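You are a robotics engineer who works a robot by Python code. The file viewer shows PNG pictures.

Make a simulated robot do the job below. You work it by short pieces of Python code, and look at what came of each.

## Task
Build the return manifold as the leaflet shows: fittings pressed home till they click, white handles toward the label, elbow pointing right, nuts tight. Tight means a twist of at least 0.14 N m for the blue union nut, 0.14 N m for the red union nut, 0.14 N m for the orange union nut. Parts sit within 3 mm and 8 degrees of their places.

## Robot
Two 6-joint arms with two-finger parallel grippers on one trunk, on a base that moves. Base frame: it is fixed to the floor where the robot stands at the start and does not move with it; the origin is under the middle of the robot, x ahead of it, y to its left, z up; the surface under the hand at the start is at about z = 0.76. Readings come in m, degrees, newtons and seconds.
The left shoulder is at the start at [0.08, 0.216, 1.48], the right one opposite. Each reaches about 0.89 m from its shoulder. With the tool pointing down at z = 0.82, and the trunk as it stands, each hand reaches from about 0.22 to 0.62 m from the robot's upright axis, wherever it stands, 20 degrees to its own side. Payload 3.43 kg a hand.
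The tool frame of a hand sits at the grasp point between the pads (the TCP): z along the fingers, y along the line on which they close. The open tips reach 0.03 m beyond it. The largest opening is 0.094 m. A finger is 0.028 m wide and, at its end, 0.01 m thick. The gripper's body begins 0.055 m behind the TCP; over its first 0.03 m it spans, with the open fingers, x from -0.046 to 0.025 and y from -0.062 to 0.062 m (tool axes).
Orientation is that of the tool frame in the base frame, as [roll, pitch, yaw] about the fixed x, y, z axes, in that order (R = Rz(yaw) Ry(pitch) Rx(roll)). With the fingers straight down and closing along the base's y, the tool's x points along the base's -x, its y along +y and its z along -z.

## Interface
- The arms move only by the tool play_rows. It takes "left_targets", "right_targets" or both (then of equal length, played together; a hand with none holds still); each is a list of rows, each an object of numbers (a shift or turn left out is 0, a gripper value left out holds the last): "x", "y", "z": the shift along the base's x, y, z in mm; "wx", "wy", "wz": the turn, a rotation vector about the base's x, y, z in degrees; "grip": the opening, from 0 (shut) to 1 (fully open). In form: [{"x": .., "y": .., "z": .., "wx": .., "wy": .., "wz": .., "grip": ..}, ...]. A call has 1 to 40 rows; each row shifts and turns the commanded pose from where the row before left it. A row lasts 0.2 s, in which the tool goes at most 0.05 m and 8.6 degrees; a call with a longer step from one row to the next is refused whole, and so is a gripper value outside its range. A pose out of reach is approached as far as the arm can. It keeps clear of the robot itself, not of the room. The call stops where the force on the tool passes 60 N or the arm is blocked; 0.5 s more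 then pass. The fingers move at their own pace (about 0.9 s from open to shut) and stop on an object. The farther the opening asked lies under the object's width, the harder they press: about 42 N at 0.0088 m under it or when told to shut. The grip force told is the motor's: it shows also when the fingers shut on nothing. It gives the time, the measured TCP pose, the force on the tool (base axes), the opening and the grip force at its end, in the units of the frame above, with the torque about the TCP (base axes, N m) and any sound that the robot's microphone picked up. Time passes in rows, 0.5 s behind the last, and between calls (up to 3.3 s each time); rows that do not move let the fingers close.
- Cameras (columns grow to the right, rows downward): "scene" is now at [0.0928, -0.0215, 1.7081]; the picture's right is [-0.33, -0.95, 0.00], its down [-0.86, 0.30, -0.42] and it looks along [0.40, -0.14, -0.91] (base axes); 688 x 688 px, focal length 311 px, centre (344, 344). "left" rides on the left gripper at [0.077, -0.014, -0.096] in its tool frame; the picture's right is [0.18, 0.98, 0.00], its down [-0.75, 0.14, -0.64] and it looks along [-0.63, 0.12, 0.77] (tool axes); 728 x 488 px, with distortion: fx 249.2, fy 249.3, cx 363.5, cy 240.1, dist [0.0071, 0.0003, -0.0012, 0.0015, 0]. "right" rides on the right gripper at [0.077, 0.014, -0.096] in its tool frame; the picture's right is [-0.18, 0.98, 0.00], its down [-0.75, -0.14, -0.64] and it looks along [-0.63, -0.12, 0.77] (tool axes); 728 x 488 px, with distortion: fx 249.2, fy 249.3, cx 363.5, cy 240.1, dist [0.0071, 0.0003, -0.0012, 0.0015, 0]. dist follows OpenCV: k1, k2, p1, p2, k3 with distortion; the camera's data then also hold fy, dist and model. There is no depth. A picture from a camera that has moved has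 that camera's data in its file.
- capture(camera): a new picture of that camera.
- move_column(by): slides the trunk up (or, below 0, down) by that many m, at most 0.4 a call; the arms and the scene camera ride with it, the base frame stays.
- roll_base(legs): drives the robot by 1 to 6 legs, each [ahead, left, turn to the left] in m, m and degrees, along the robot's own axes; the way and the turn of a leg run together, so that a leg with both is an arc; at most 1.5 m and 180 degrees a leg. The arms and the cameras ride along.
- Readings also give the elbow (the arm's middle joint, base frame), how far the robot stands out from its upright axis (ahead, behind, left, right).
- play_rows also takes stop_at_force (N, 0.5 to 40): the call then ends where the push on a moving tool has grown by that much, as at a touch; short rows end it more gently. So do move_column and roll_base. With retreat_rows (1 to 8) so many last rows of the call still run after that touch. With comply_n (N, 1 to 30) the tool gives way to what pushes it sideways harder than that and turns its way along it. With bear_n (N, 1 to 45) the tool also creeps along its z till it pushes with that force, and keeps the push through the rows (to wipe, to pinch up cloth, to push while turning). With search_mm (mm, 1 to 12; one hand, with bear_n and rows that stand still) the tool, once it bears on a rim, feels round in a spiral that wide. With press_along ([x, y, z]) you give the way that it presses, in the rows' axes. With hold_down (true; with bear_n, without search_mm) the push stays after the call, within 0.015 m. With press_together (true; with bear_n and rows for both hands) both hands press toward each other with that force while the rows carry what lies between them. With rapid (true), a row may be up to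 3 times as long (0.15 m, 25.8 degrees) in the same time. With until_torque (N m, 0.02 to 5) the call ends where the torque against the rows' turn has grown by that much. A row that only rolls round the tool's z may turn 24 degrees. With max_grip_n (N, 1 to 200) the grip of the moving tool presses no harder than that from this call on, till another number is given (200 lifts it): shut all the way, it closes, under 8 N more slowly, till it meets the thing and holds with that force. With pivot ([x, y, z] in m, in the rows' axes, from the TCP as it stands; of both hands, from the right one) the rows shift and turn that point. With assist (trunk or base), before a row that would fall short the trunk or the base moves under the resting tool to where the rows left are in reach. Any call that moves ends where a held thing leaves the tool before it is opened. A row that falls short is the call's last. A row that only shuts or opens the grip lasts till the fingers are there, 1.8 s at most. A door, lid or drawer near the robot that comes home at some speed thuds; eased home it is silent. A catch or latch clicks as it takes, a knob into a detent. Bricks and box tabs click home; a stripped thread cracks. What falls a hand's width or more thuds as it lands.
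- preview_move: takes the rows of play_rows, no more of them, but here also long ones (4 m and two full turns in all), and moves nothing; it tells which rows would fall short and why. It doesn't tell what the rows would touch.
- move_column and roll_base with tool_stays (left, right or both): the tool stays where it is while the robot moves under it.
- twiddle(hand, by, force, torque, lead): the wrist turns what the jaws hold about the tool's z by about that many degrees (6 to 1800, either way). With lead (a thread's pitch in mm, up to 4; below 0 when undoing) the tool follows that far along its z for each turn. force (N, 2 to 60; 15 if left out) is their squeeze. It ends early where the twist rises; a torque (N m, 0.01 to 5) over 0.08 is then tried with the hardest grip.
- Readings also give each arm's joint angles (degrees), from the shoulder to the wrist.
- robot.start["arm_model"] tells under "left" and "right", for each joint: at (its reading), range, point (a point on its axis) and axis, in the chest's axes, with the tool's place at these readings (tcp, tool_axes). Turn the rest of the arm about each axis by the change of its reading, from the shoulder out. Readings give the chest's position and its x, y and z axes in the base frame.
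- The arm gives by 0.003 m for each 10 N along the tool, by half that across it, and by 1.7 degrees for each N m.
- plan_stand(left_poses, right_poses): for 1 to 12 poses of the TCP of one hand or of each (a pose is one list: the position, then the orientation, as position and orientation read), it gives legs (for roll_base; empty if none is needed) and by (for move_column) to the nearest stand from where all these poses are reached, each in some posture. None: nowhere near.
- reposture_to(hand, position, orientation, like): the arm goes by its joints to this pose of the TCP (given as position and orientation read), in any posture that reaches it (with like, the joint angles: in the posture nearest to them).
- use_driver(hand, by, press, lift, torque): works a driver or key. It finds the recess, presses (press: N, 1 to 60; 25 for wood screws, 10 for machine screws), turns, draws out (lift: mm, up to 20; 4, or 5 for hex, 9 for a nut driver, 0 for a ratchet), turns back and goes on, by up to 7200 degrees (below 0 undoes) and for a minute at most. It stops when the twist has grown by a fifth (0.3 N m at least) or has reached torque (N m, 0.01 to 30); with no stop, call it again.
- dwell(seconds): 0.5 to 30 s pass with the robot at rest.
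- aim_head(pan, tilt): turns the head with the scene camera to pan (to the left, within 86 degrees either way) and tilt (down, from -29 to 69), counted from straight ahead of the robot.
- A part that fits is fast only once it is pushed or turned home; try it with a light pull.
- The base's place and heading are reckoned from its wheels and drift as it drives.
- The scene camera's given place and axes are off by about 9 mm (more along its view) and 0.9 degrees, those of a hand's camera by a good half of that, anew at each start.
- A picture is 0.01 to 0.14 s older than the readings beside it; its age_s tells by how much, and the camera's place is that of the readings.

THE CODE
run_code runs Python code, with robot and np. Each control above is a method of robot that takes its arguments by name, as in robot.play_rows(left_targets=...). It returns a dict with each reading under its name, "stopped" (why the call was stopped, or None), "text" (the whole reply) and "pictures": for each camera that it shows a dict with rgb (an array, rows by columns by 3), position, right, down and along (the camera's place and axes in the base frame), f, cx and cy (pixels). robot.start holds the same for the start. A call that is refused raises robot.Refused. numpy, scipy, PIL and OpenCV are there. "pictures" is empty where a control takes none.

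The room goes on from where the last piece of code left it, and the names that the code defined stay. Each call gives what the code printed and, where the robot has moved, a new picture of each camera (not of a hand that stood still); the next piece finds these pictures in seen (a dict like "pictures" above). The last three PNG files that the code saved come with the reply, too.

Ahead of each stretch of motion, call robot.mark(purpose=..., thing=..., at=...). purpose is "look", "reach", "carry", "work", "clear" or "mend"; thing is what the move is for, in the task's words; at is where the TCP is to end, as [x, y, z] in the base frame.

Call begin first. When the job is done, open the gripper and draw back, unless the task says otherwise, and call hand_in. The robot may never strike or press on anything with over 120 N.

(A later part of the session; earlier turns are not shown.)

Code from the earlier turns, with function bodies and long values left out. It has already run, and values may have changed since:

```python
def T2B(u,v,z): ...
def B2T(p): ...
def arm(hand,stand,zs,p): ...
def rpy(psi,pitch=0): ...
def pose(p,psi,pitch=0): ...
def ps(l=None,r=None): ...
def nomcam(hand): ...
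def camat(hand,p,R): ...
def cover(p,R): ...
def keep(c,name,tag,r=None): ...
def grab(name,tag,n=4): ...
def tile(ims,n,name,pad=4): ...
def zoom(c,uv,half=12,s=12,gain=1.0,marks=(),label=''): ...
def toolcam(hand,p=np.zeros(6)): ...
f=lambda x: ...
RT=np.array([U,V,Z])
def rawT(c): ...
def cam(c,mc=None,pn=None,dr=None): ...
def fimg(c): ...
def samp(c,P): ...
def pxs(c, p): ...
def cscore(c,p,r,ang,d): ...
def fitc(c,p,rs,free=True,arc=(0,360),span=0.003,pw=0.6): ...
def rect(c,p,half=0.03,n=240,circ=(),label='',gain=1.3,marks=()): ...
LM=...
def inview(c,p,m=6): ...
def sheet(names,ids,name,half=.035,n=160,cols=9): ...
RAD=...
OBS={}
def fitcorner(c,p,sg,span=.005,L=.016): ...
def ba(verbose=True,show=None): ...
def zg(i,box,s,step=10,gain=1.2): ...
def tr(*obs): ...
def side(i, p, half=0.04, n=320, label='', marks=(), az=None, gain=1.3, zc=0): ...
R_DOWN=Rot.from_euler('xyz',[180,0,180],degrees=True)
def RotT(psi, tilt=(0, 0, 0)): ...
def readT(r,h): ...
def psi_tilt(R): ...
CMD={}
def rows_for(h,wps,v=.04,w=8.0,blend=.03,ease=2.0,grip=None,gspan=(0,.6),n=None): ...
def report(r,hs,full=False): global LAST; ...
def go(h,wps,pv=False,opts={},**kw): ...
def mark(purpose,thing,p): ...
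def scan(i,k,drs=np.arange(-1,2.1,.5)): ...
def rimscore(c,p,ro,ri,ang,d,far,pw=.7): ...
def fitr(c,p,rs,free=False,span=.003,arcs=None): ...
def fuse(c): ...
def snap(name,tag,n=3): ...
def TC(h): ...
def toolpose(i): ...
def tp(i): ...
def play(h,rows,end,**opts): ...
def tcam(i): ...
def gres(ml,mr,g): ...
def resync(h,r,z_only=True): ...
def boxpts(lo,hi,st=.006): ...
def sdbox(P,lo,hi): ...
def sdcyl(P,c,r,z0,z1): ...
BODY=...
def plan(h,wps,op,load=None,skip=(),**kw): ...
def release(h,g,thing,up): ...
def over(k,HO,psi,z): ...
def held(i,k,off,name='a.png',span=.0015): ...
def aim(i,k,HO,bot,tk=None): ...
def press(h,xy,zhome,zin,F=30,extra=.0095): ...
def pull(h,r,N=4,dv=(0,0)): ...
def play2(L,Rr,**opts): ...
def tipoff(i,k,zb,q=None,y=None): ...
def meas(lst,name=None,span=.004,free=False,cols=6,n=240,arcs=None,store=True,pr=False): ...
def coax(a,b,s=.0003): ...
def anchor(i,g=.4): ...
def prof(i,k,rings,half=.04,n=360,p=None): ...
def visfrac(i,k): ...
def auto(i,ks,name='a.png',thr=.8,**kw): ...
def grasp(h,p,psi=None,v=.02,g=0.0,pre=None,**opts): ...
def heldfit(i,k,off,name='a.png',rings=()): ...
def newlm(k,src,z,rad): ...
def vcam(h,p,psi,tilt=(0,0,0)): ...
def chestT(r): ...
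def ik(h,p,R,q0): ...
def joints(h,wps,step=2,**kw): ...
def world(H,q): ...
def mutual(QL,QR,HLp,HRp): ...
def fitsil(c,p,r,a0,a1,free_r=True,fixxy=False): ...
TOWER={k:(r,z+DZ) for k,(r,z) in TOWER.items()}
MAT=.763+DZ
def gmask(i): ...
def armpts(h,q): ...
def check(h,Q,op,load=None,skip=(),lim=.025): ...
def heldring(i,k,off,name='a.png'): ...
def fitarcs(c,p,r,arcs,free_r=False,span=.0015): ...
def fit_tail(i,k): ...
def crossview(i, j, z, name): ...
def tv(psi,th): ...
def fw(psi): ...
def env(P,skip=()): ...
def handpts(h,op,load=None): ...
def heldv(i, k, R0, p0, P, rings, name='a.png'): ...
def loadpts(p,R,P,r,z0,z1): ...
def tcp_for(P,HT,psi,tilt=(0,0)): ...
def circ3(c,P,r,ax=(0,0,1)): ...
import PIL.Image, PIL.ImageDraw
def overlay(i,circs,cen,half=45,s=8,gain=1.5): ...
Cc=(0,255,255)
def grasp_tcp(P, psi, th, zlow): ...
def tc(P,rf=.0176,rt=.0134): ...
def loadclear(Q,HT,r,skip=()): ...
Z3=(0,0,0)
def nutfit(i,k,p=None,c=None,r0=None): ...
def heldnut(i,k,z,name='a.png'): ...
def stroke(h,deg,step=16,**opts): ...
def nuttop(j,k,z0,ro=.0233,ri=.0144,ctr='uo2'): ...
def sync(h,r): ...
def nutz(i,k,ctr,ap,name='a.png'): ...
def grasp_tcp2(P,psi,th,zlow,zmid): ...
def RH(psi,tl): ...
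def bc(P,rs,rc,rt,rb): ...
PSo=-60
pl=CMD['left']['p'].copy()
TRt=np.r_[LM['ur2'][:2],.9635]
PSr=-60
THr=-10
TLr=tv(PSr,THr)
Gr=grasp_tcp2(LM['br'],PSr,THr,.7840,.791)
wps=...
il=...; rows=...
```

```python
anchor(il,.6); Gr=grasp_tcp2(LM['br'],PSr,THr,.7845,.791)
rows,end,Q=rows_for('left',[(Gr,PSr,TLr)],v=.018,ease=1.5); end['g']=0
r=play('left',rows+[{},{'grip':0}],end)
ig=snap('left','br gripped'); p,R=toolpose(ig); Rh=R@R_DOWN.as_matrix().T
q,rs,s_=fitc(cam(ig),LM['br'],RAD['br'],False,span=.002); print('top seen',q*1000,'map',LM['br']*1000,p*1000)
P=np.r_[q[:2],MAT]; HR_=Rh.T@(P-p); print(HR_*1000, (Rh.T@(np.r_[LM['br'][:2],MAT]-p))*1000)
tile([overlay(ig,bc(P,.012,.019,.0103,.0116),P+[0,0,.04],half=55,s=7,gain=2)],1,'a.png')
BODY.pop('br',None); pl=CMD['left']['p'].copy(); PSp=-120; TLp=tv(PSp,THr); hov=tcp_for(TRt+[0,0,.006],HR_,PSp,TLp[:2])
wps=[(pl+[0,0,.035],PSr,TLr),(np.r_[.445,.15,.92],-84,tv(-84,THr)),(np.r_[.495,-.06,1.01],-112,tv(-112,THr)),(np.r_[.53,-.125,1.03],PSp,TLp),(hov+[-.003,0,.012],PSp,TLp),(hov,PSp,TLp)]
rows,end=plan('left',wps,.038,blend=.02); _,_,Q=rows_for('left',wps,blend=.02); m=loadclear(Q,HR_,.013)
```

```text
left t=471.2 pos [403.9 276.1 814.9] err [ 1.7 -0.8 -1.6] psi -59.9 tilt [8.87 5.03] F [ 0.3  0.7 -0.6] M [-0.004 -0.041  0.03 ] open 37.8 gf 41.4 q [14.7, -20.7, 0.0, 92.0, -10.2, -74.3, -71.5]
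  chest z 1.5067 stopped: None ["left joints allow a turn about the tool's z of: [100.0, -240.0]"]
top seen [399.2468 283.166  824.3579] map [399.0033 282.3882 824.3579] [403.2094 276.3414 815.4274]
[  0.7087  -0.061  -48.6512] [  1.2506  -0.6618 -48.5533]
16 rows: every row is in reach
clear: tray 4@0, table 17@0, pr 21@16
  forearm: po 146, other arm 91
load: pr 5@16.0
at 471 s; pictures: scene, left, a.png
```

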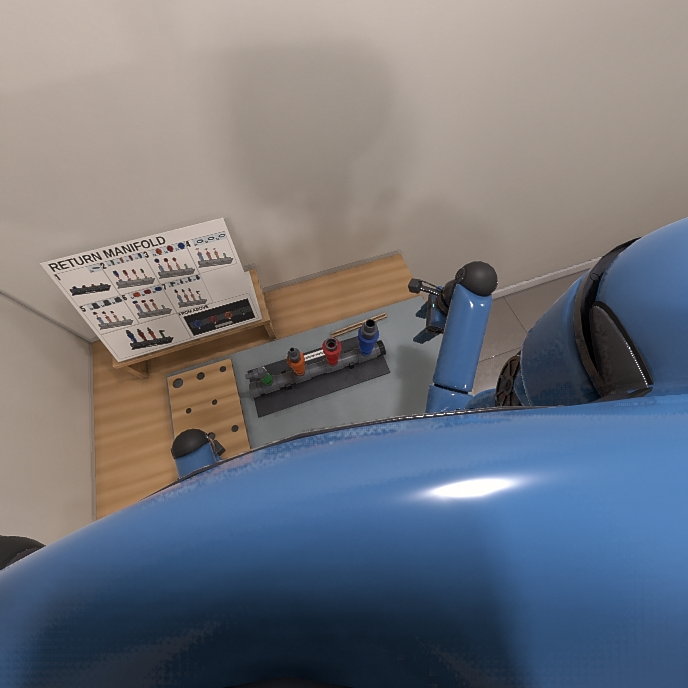

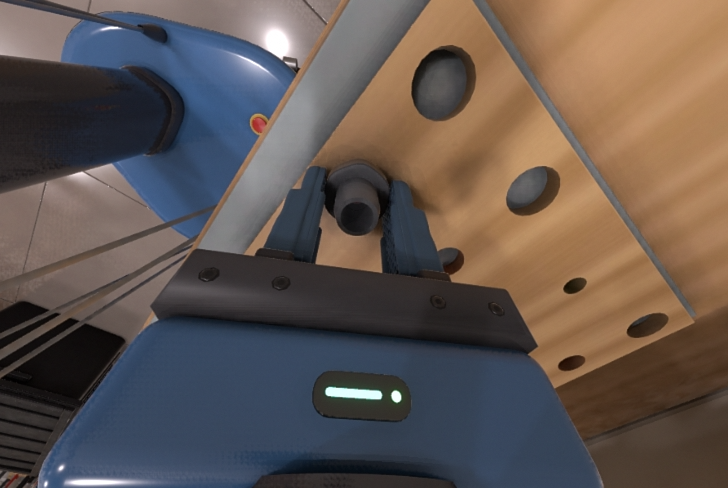

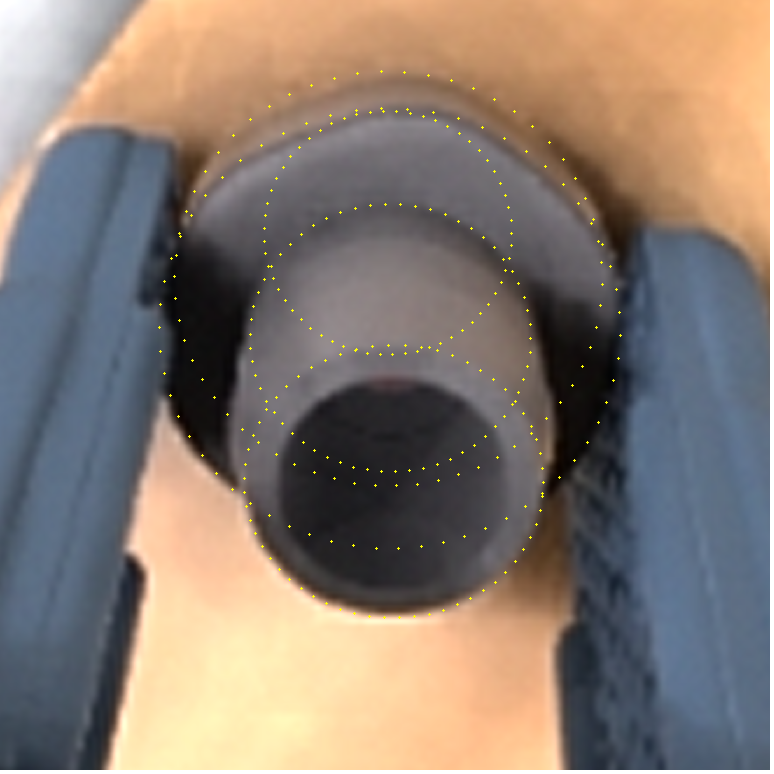

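```python
HR_=np.array([.0009,.00025,-.0486])
mark('carry','red hose barb',hov-[0,0,.022]); r=play('left',rows,end)
i=snap('left','br hover')
meas([(i,k) for k in ['cFR','lFR','lNR','lFL','lNL']],'c.png',n=180,pr=True,span=.004)
p,R=toolpose(i); Rh=R@R_DOWN.as_matrix().T; B=p+Rh@HR_; print('bottom',B*1000,(TRt-B)*1000)
circs=bc(B,.012,.019,.0103,.0116)+[(TRt,.0163,Cc),(LM['ur2']+[0,0,.0057],.0258,Cc),(LM['ur2']+[0,0,.0057],.0169,Cc)]
tile([overlay(i,circs,B+[0,0,.01],half=60,s=7,gain=1.8)],1,'a.png')
```

```text
left t=474.9 pos [ 576.  -137.7 1016.6] err [ 0.2  0.4 -0.9] psi -120.0 tilt [ 8.71 -4.91] F [-0.1  0.6 -2. ] M [-0.013  0.018 -0.01 ] open 37.8 gf 41.5 q [-48.1, 22.1, 0.0, 80.5, -9.9, -105.6, -74.2]
  chest z 1.5067 stopped: None ["left joints allow a turn about the tool's z of: [90.0, -240.0]"]
cFR/120 [-0.5  1.5]; lFR/120 [-0.3  0.7]; lNR/120 [-0.3  0.8]; lFL/120 [-0.3  0.4]; lNL/120 [-0.2  0.5]
bottom [ 579.9052 -131.1192  968.2793] [-0.2498 -0.2168 -4.7793]
at 475 s; pictures: scene, left, c.png, a.png
```

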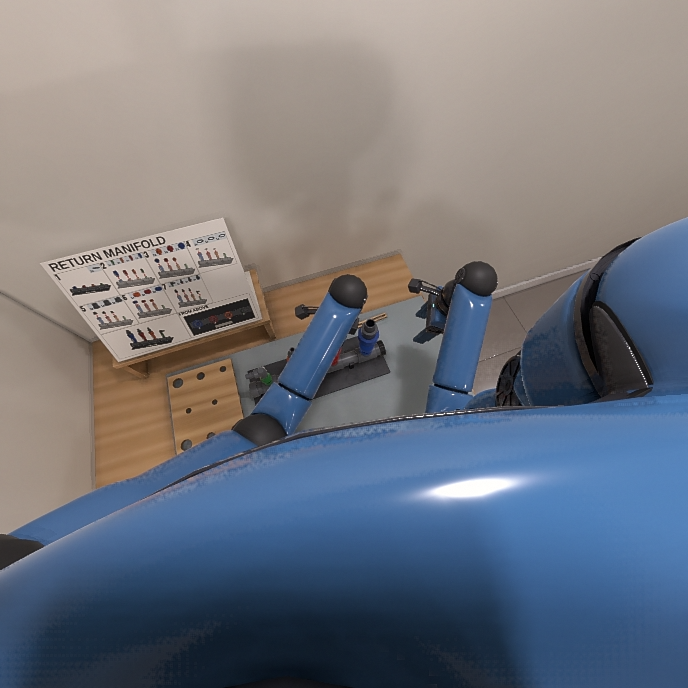

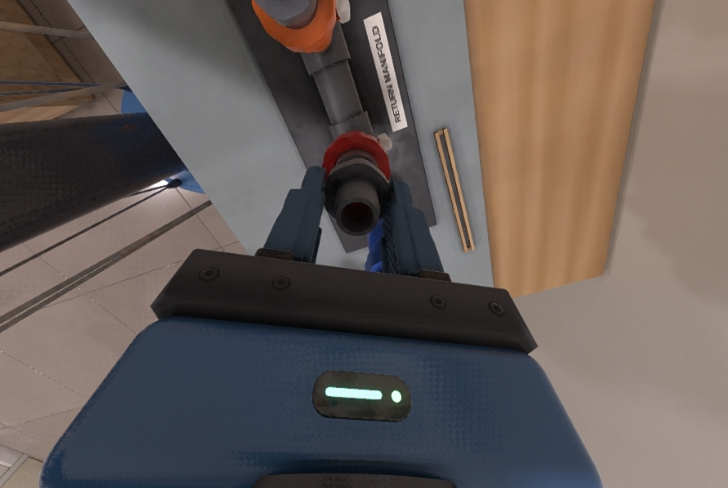

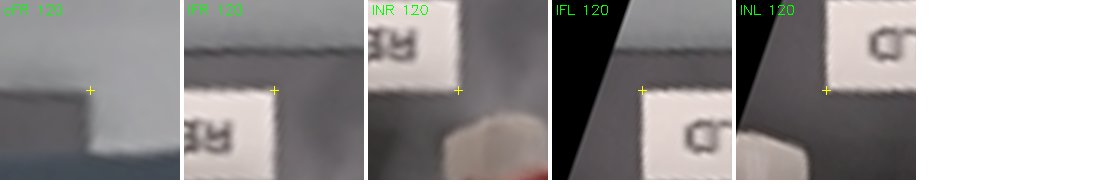

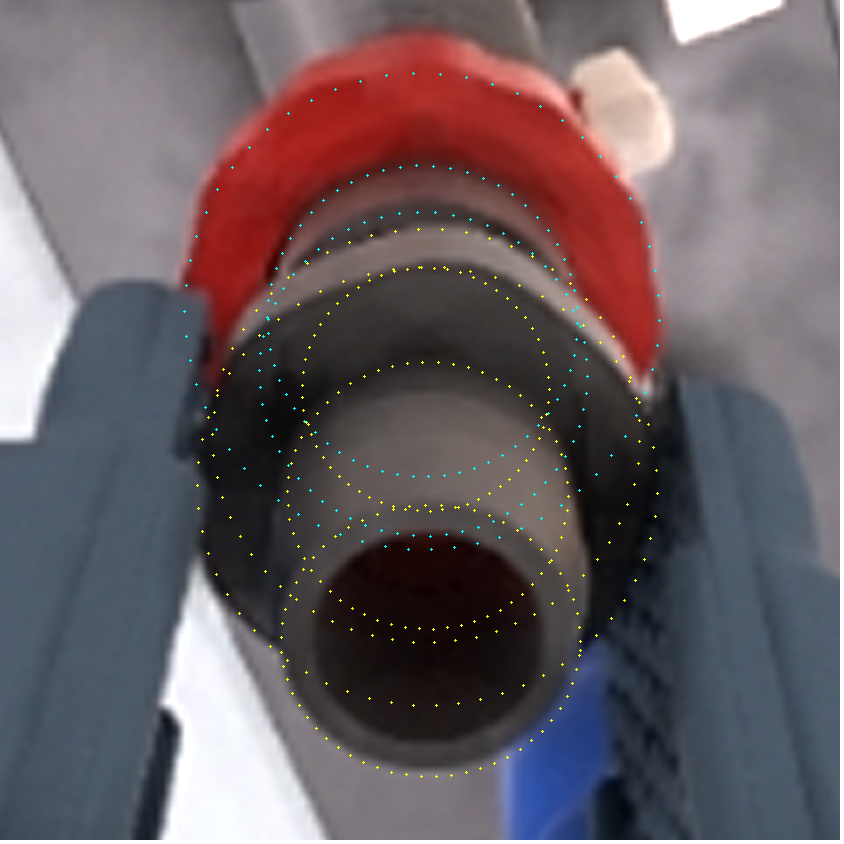

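```python
OBS.pop((i,'cFR'),None); ba(verbose=False); p,R=toolpose(i); Rh=R@R_DOWN.as_matrix().T; HR_[0]=.0007; B=p+Rh@HR_; T_=np.r_[LM['ur2'][:2]+[.0003,.0003],.9633]; d=T_-B; print(p*1000,d*1000,CMD['left']['p']*1000)
anchor(i,.45); tgt=p+d; zhome=tgt[2]-.0162; f_=np.array([np.cos(np.radians(PSp)),np.sin(np.radians(PSp))])
mark('work','red hose barb',np.r_[tgt[:2],zhome])
r=go('left',[(np.r_[tgt[:2],p[2]-.003],PSp,TLp),(np.r_[tgt[:2],zhome+.002],PSp,TLp),(np.r_[tgt[:2]-f_*.0005,zhome-.0105],PSp,TLp)],v=.005,blend=.002,ease=1,opts=dict(stop_at_force=34))
print('heard',r.get('heard'),'zhome',zhome)
if r.get('heard')=='snap' and r['stopped'] is None:
    F=(RT@r['left_force'])[2]; dz=(F+4)*.00041+.0003
    rows,end,Q=rows_for('left',[(CMD['left']['p']+[f_[0]*.0005,f_[1]*.0005,dz],PSp,TLp)],v=.008,ease=1); r2=play('left',rows+[{},{}],end)
```

```text
[ 576.1203 -137.962  1016.5133] [-0.2196  0.3553 -5.2271] [ 575.8331 -138.0784 1017.5352]
left t=476.7 pos [ 575.  -138.7  993.9] err [-1.2 -1.5  9.3] psi -119.9 tilt [ 8.79 -5.17] F [-2.5  1.9 22.8] M [0.278 0.165 0.02 ] open 37.8 gf 42.0 q [-48.1, 22.3, 0.0, 76.1, -10.0, -101.6, -73.4]
  chest z 1.5066 stopped: None ["left joints allow a turn about the tool's z of: [90.0, -240.0]", 'heard: snap']
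heard snap zhome 0.9950862327430119
left t=477.8 pos [ 577.1 -137.7  994.9] err [ 1.2 -0.1 -1. ] psi -120.0 tilt [ 8.81 -4.74] F [-1.7 -0.2 -2. ] M [0.017 0.084 0.05 ] open 37.8 gf 42.0 q [-48.0, 22.2, 0.0, 76.7, -9.7, -102.1, -73.6]
  chest z 1.5063 stopped: None ["left joints allow a turn about the tool's z of: [90.0, -240.0]"]
at 478 s; pictures: scene, left
```

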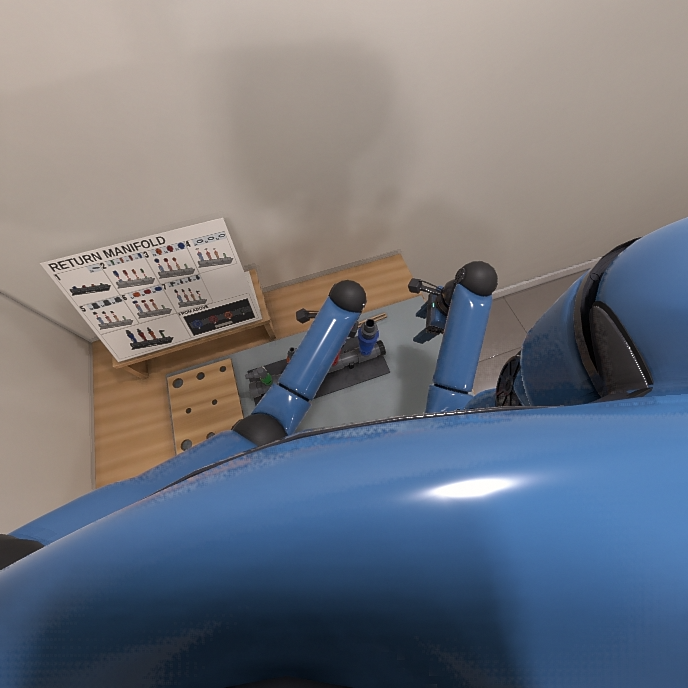

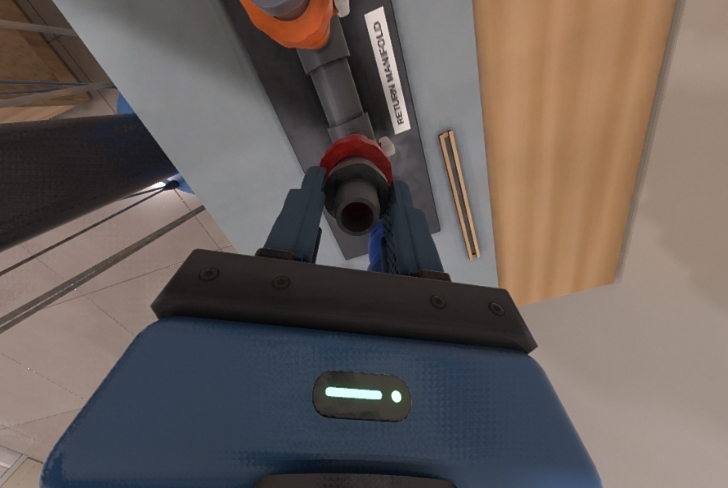

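```python
print(r2.get('left_mean force'))
rows,end,Q=rows_for('left',[(CMD['left']['p']+[0,0,.0015],PSp,TLp)],v=.008,ease=1); r2=play('left',rows+[{},{}],end); print(r2.get('left_mean force'))
pl=CMD['left']['p'].copy(); TOWER['pr']=(.0195,1.0045)
for wps in [[(pl+[f_[0]*.012,f_[1]*.012,.045],PSp,TLp),(np.r_[.50,-.10,1.04],-100,tv(-100,-5)),(np.r_[.47,.05,1.03],-60,Z3)],
            [(pl+[f_[0]*.035,f_[1]*.035,.02],PSp,TLp),(np.r_[.49,-.15,1.02],-110,tv(-110,-5)),(np.r_[.46,.05,1.02],-100,Z3)]]:
    rows,end=plan('left',wps,.056,blend=.02)
```

```text
[-2.0, 0.92, -1.45]
left t=478.7 pos [ 577.  -137.6  994.9] err [ 1.1 -0.  -2.5] psi -120.0 tilt [ 8.76 -4.83] F [-0.9  1.2 -5.1] M [-0.05   0.063 -0.02 ] open 37.8 gf 41.7 q [-48.0, 22.0, 0.0, 77.0, -9.7, -102.1, -73.6]
  chest z 1.5075 stopped: None ["left joints allow a turn about the tool's z of: [90.0, -240.0]"]
[-1.39, 0.18, -5.04]
11 rows: every row is in reach
clear: pr 3@2.5
  forearm: pb 145, other arm 87
10 rows: every row is in reach
clear: pr 6@2.5, pb 20@2
  forearm: pb 145, other arm 68
at 479 s; pictures: scene
```

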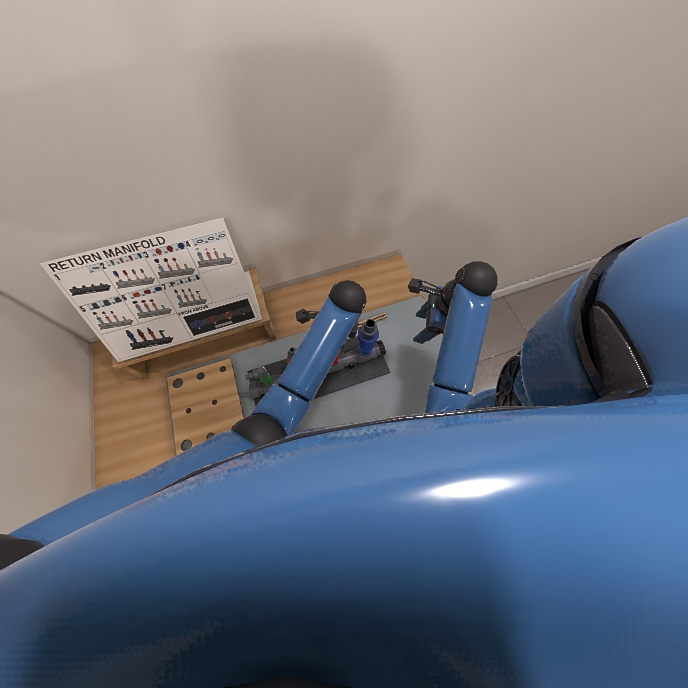

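```python
END=np.r_[.455,.12,1.02]
wps=[(pl+[f_[0]*.04,f_[1]*.04,.022],PSp,TLp),(np.r_[.48,-.15,1.02],PSp,TLp),(END,-116,Z3)]
rows,end=plan('left',wps,.06,blend=.02)
if 'every row' in robot.preview_move(left_targets=rows)['text']:
    release('left',.64,'red hose barb',END); end['g']=.64
    r=play('left',rows,end)
    i=snap('left','final L'); s=snap('scene','final S')
    tile([zg(i,(440,0,728,488),2.2,step=40,gain=1.4),zg(s,(225,290,425,430),5,step=20,gain=1.2)],2,'a.png')
```

```text
12 rows: left hand would fall short: row 4 (row 4: the arm would meet the robot's body; short by 0.01 m and 0.0 degrees; another posture of the arm reaches the last pose; with assist the robot looks for a place from which the rows are in reach)
clear: pr 10@1.5, pb 17@2, other hand 18@3.5
  forearm: pb 145, other arm 65
at 479 s; pictures: scene
```

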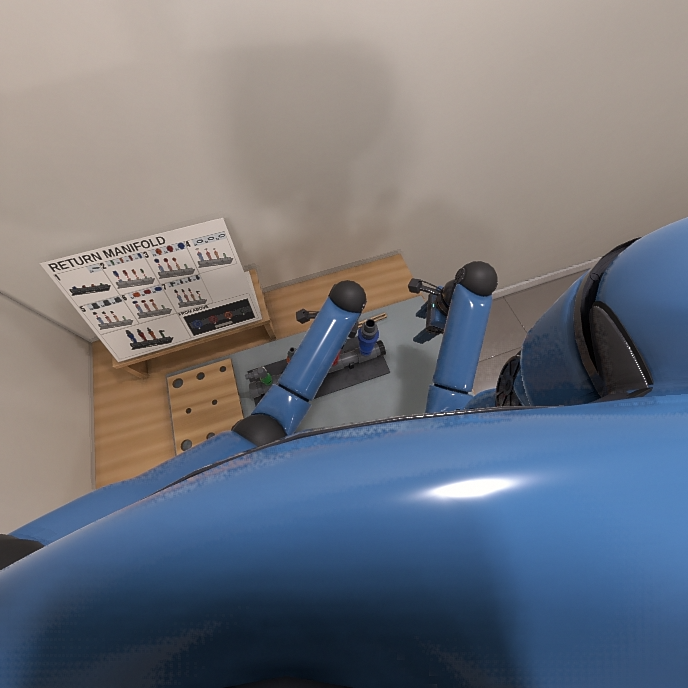

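```python
wps=[(pl+[f_[0]*.006,f_[1]*.006,.056],PSp,TLp),(np.r_[.51,-.06,1.043],-119,tv(-119,-6)),(END,-116,Z3)]
rows,end=plan('left',wps,.06,blend=.018)
if 'every row' in robot.preview_move(left_targets=rows)['text']:
    release('left',.64,'red hose barb',END); end['g']=.64
    r=play('left',rows,end)
    i=snap('left','final L'); s=snap('scene','final S')
    tile([zg(i,(440,0,728,488),2.2,step=40,gain=1.4),zg(s,(225,290,425,430),5,step=20,gain=1.2)],2,'a.png')
```

```text
11 rows: every row is in reach
clear: pr 7@2.5, po 22@6
  forearm: pb 145, other arm 87
left t=479.9 pos [ 577.4 -138.   994.7] err [ 1.5 -0.4 -2.7] psi -120.0 tilt [ 8.75 -5.05] F [-0.5 -0.7 -0.4] M [ 0.006 -0.04   0.01 ] open 59.8 gf 0.1 q [-48.0, 22.1, 0.0, 76.8, -9.8, -102.0, -73.6]
  chest z 1.5075 stopped: None ["left joints allow a turn about the tool's z of: [90.0, -240.0]"]
left t=482.6 pos [ 456.   118.4 1020.9] err [ 1.  -1.6  0.9] psi -116.2 tilt [-0.09 -0.18] F [-0.2 -0.6 -0.2] M [-0.038 -0.016  0.   ] open 59.8 gf 0.0 q [-18.8, -17.7, 0.0, 128.1, -0.1, -110.2, -97.3]
  chest z 1.5075 stopped: None ["left joints allow a turn about the tool's z of: [70.0, -270.0]"]
at 483 s; pictures: scene, left
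```

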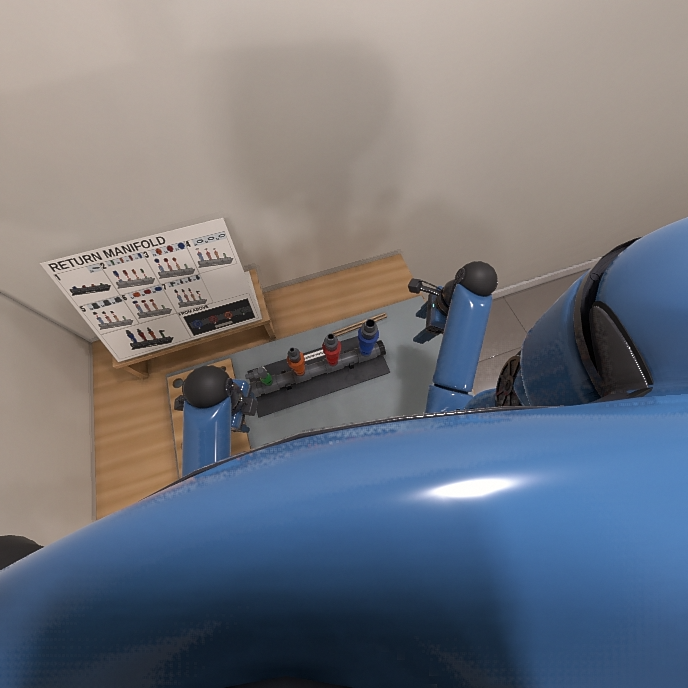

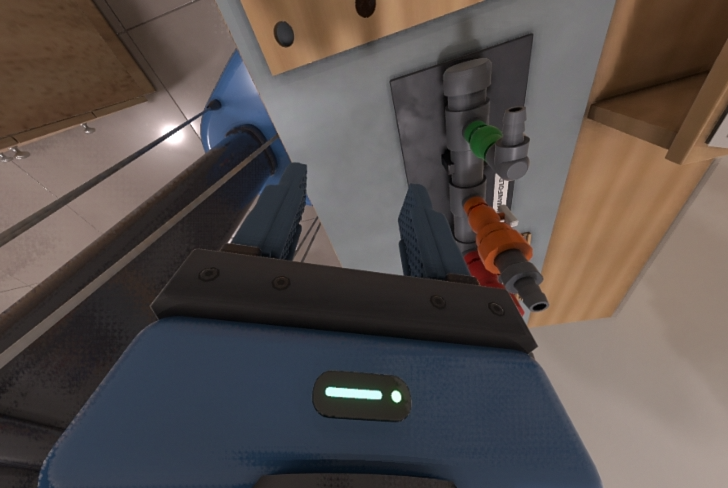

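```python
print(i,s)
meas([(i,k) for k in ['cFL','cNL']],None,n=180,pr=True,span=.004); ba(verbose=False)
c=cam(i); WG=LM['wg']; Et=WG+[0,0,.0386]
q,rs,s_=fitc(c,Et,[.0083],False,span=.002); print('elbow top vs expected',(q-Et)*1000)
Bo=np.r_[LM['uo2'][:2],.9584+.0408]; q2,rs,s_=fitc(c,Bo,RAD['bo'],False,span=.002); print('orange barb top vs expected',(q2-Bo)*1000)
A=Et-[0,0,.0117]; mk=[A+[sx*.0116,t,0] for sx in (-1,1) for t in (0,.01,.02)]+[A+[0,.0445,0]]
ims=[rect(c,A+[0,.015,0],.045,480,[],'elbow',gain=1.5,marks=mk), side(i,np.r_[LM['uo2'][:2],.93],.09,480,'orange',gain=1.4), side(i,np.r_[WG[:2],.885],.06,480,'green',gain=1.4)]
# handles as seen after each nut was tight
for n,k in [(104,'uo2'),(114,'ur2'),(114,'ub2')]:
    z={'uo2':.893,'ur2':.897,'ub2':.903}[k]; P=np.r_[LM[k][:2],z]
    ims.append(rect(cam(n),P+[.015,0,0],.045,480,[],k+' %d'%n,gain=1.4,marks=[P+[t,0,0] for t in (0,.02,.03,.04)]))
tile(ims,3,'final1.png')
sc_=robot.capture(camera='scene')['pictures']['scene']['rgb']
PIL.Image.fromarray(sc_[280:440,220:480]).resize((1300,800),PIL.Image.BICUBIC).save('final2.png')
```

```text
121 122
cFL/121 [-1.4  0.5]; cNL/121 [-0.9  0.5]
elbow top vs expected [ 0.6025 -1.486   0.    ]
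orange barb top vs expected [0.0454 0.1665 0.    ]
at 483 s; pictures: final1.png, final2.png
```

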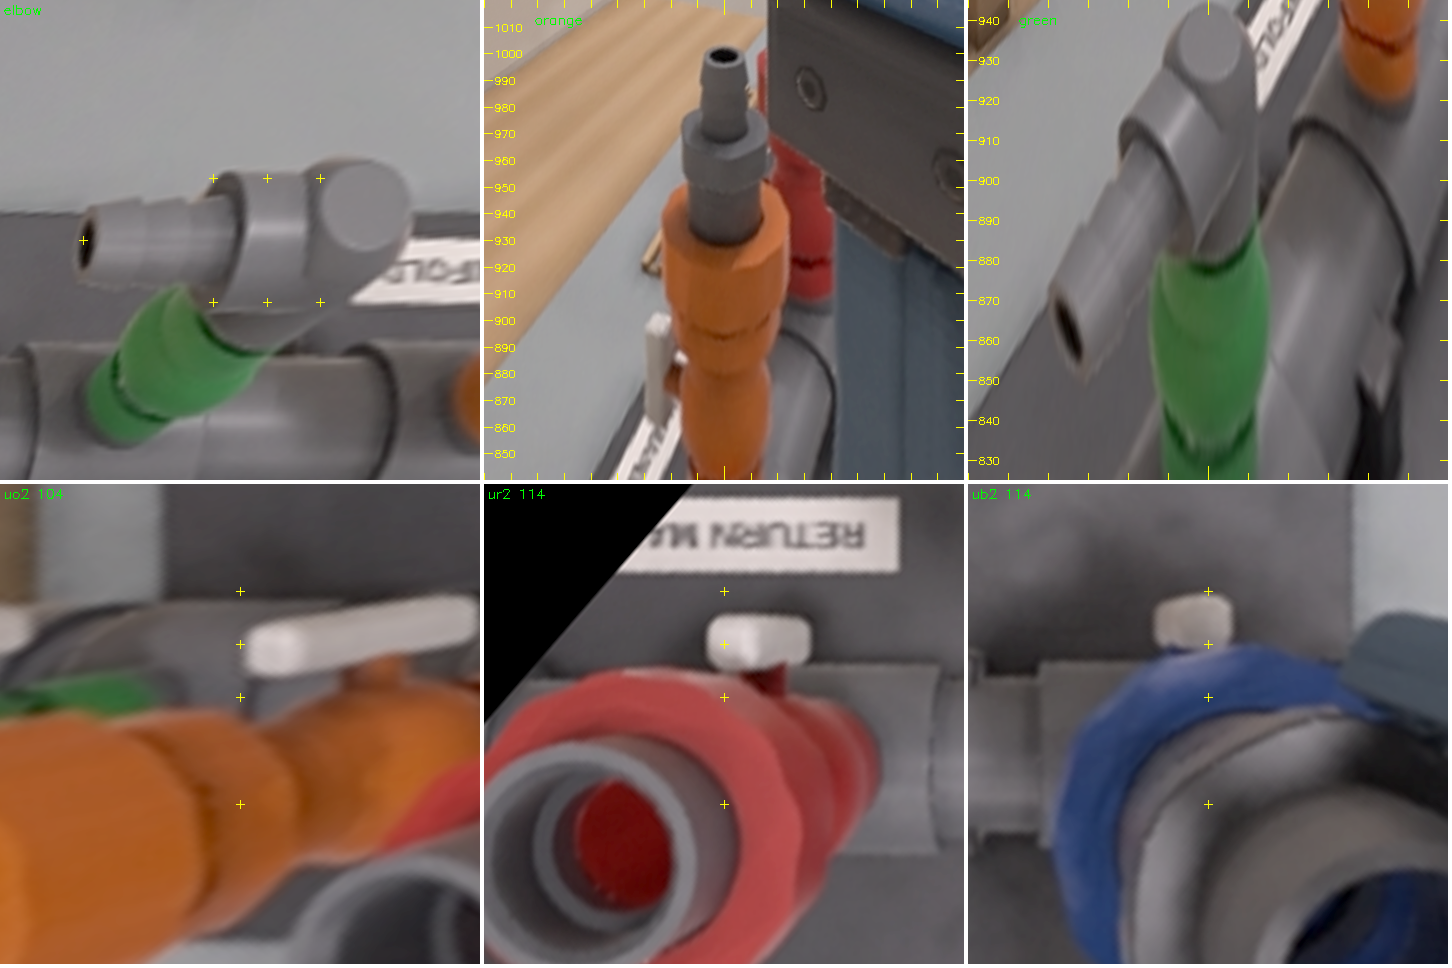

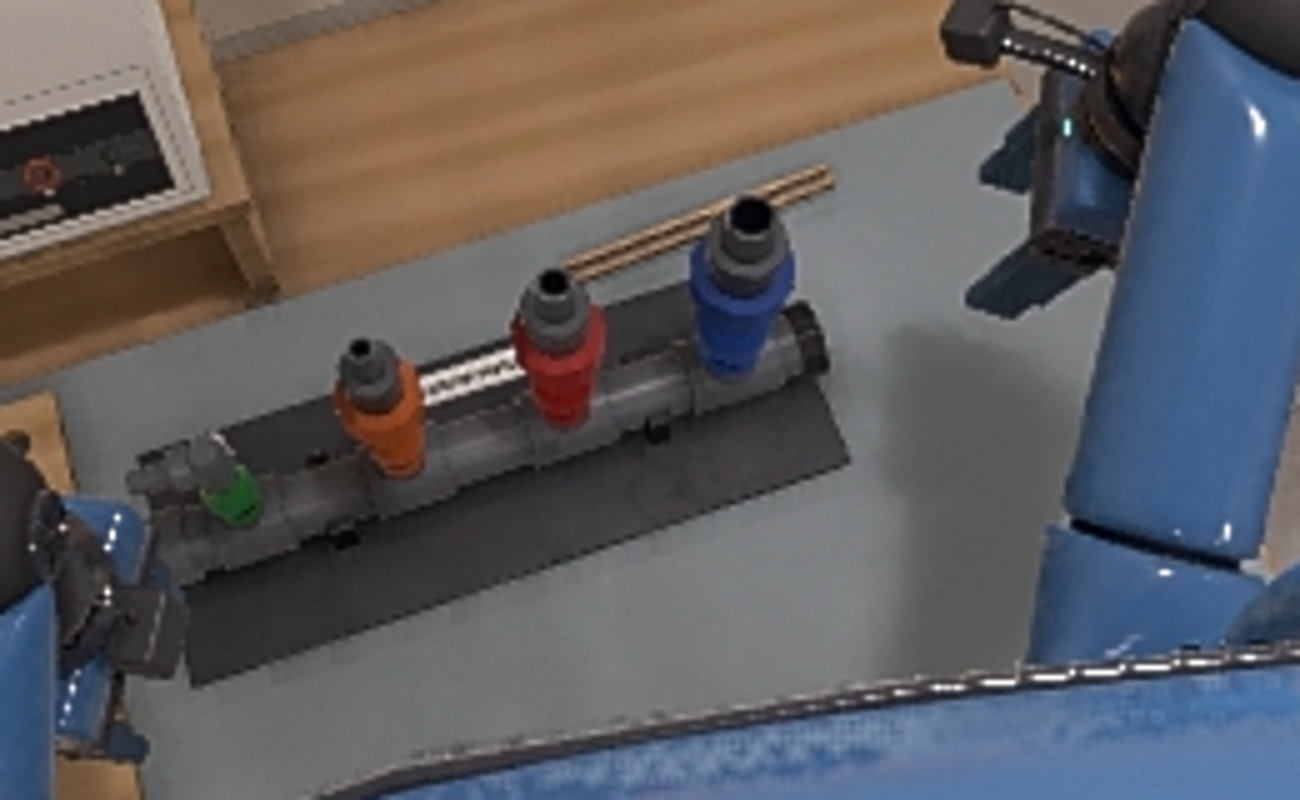

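```python
ims=[]
for k,z,ns in [('uo2',.8865,(100,104,105,121)),('ur2',.895,(100,105,114,120)),('ub2',.904,(100,105,106,114)),('wg',.880,(100,111,117,96))]:
    for n in ns:
        P=np.r_[LM[k][:2],z]
        ims.append(rect(cam(n),P+[.028,0,0],.018,300,[],k+' %d'%n,gain=1.4,marks=[P+[t,0,0] for t in (.016,.022,.028,.034,.04)]))
tile(ims,4,'final3.png')
```

```text
at 483 s; pictures: final3.png
```

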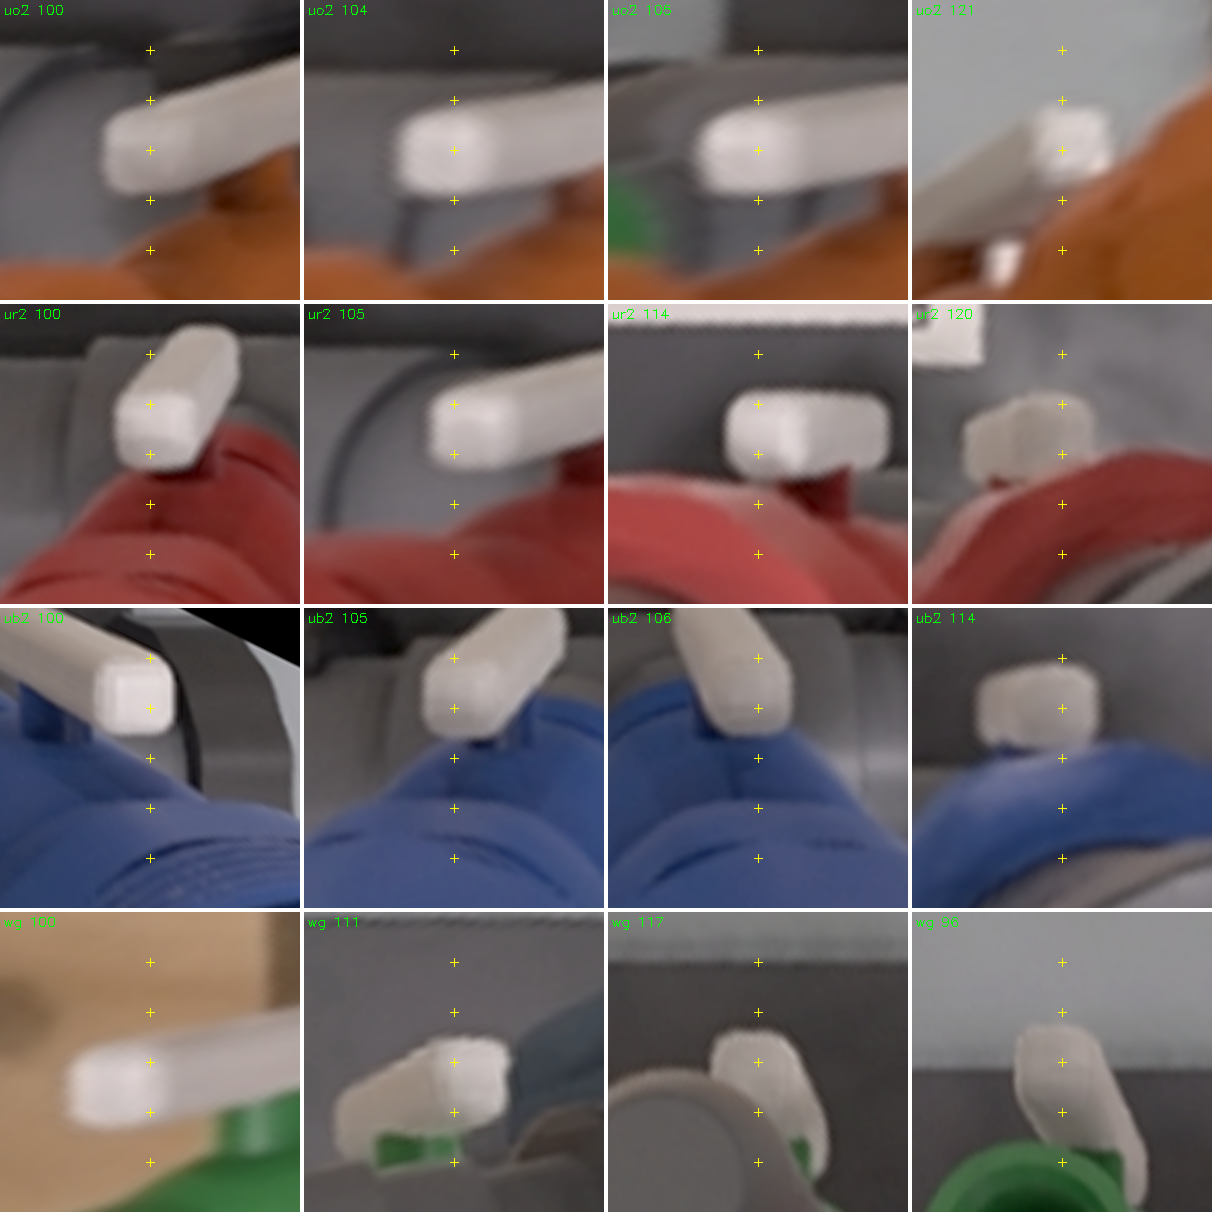

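Request:
hand_in()

```text
Handed in.
```

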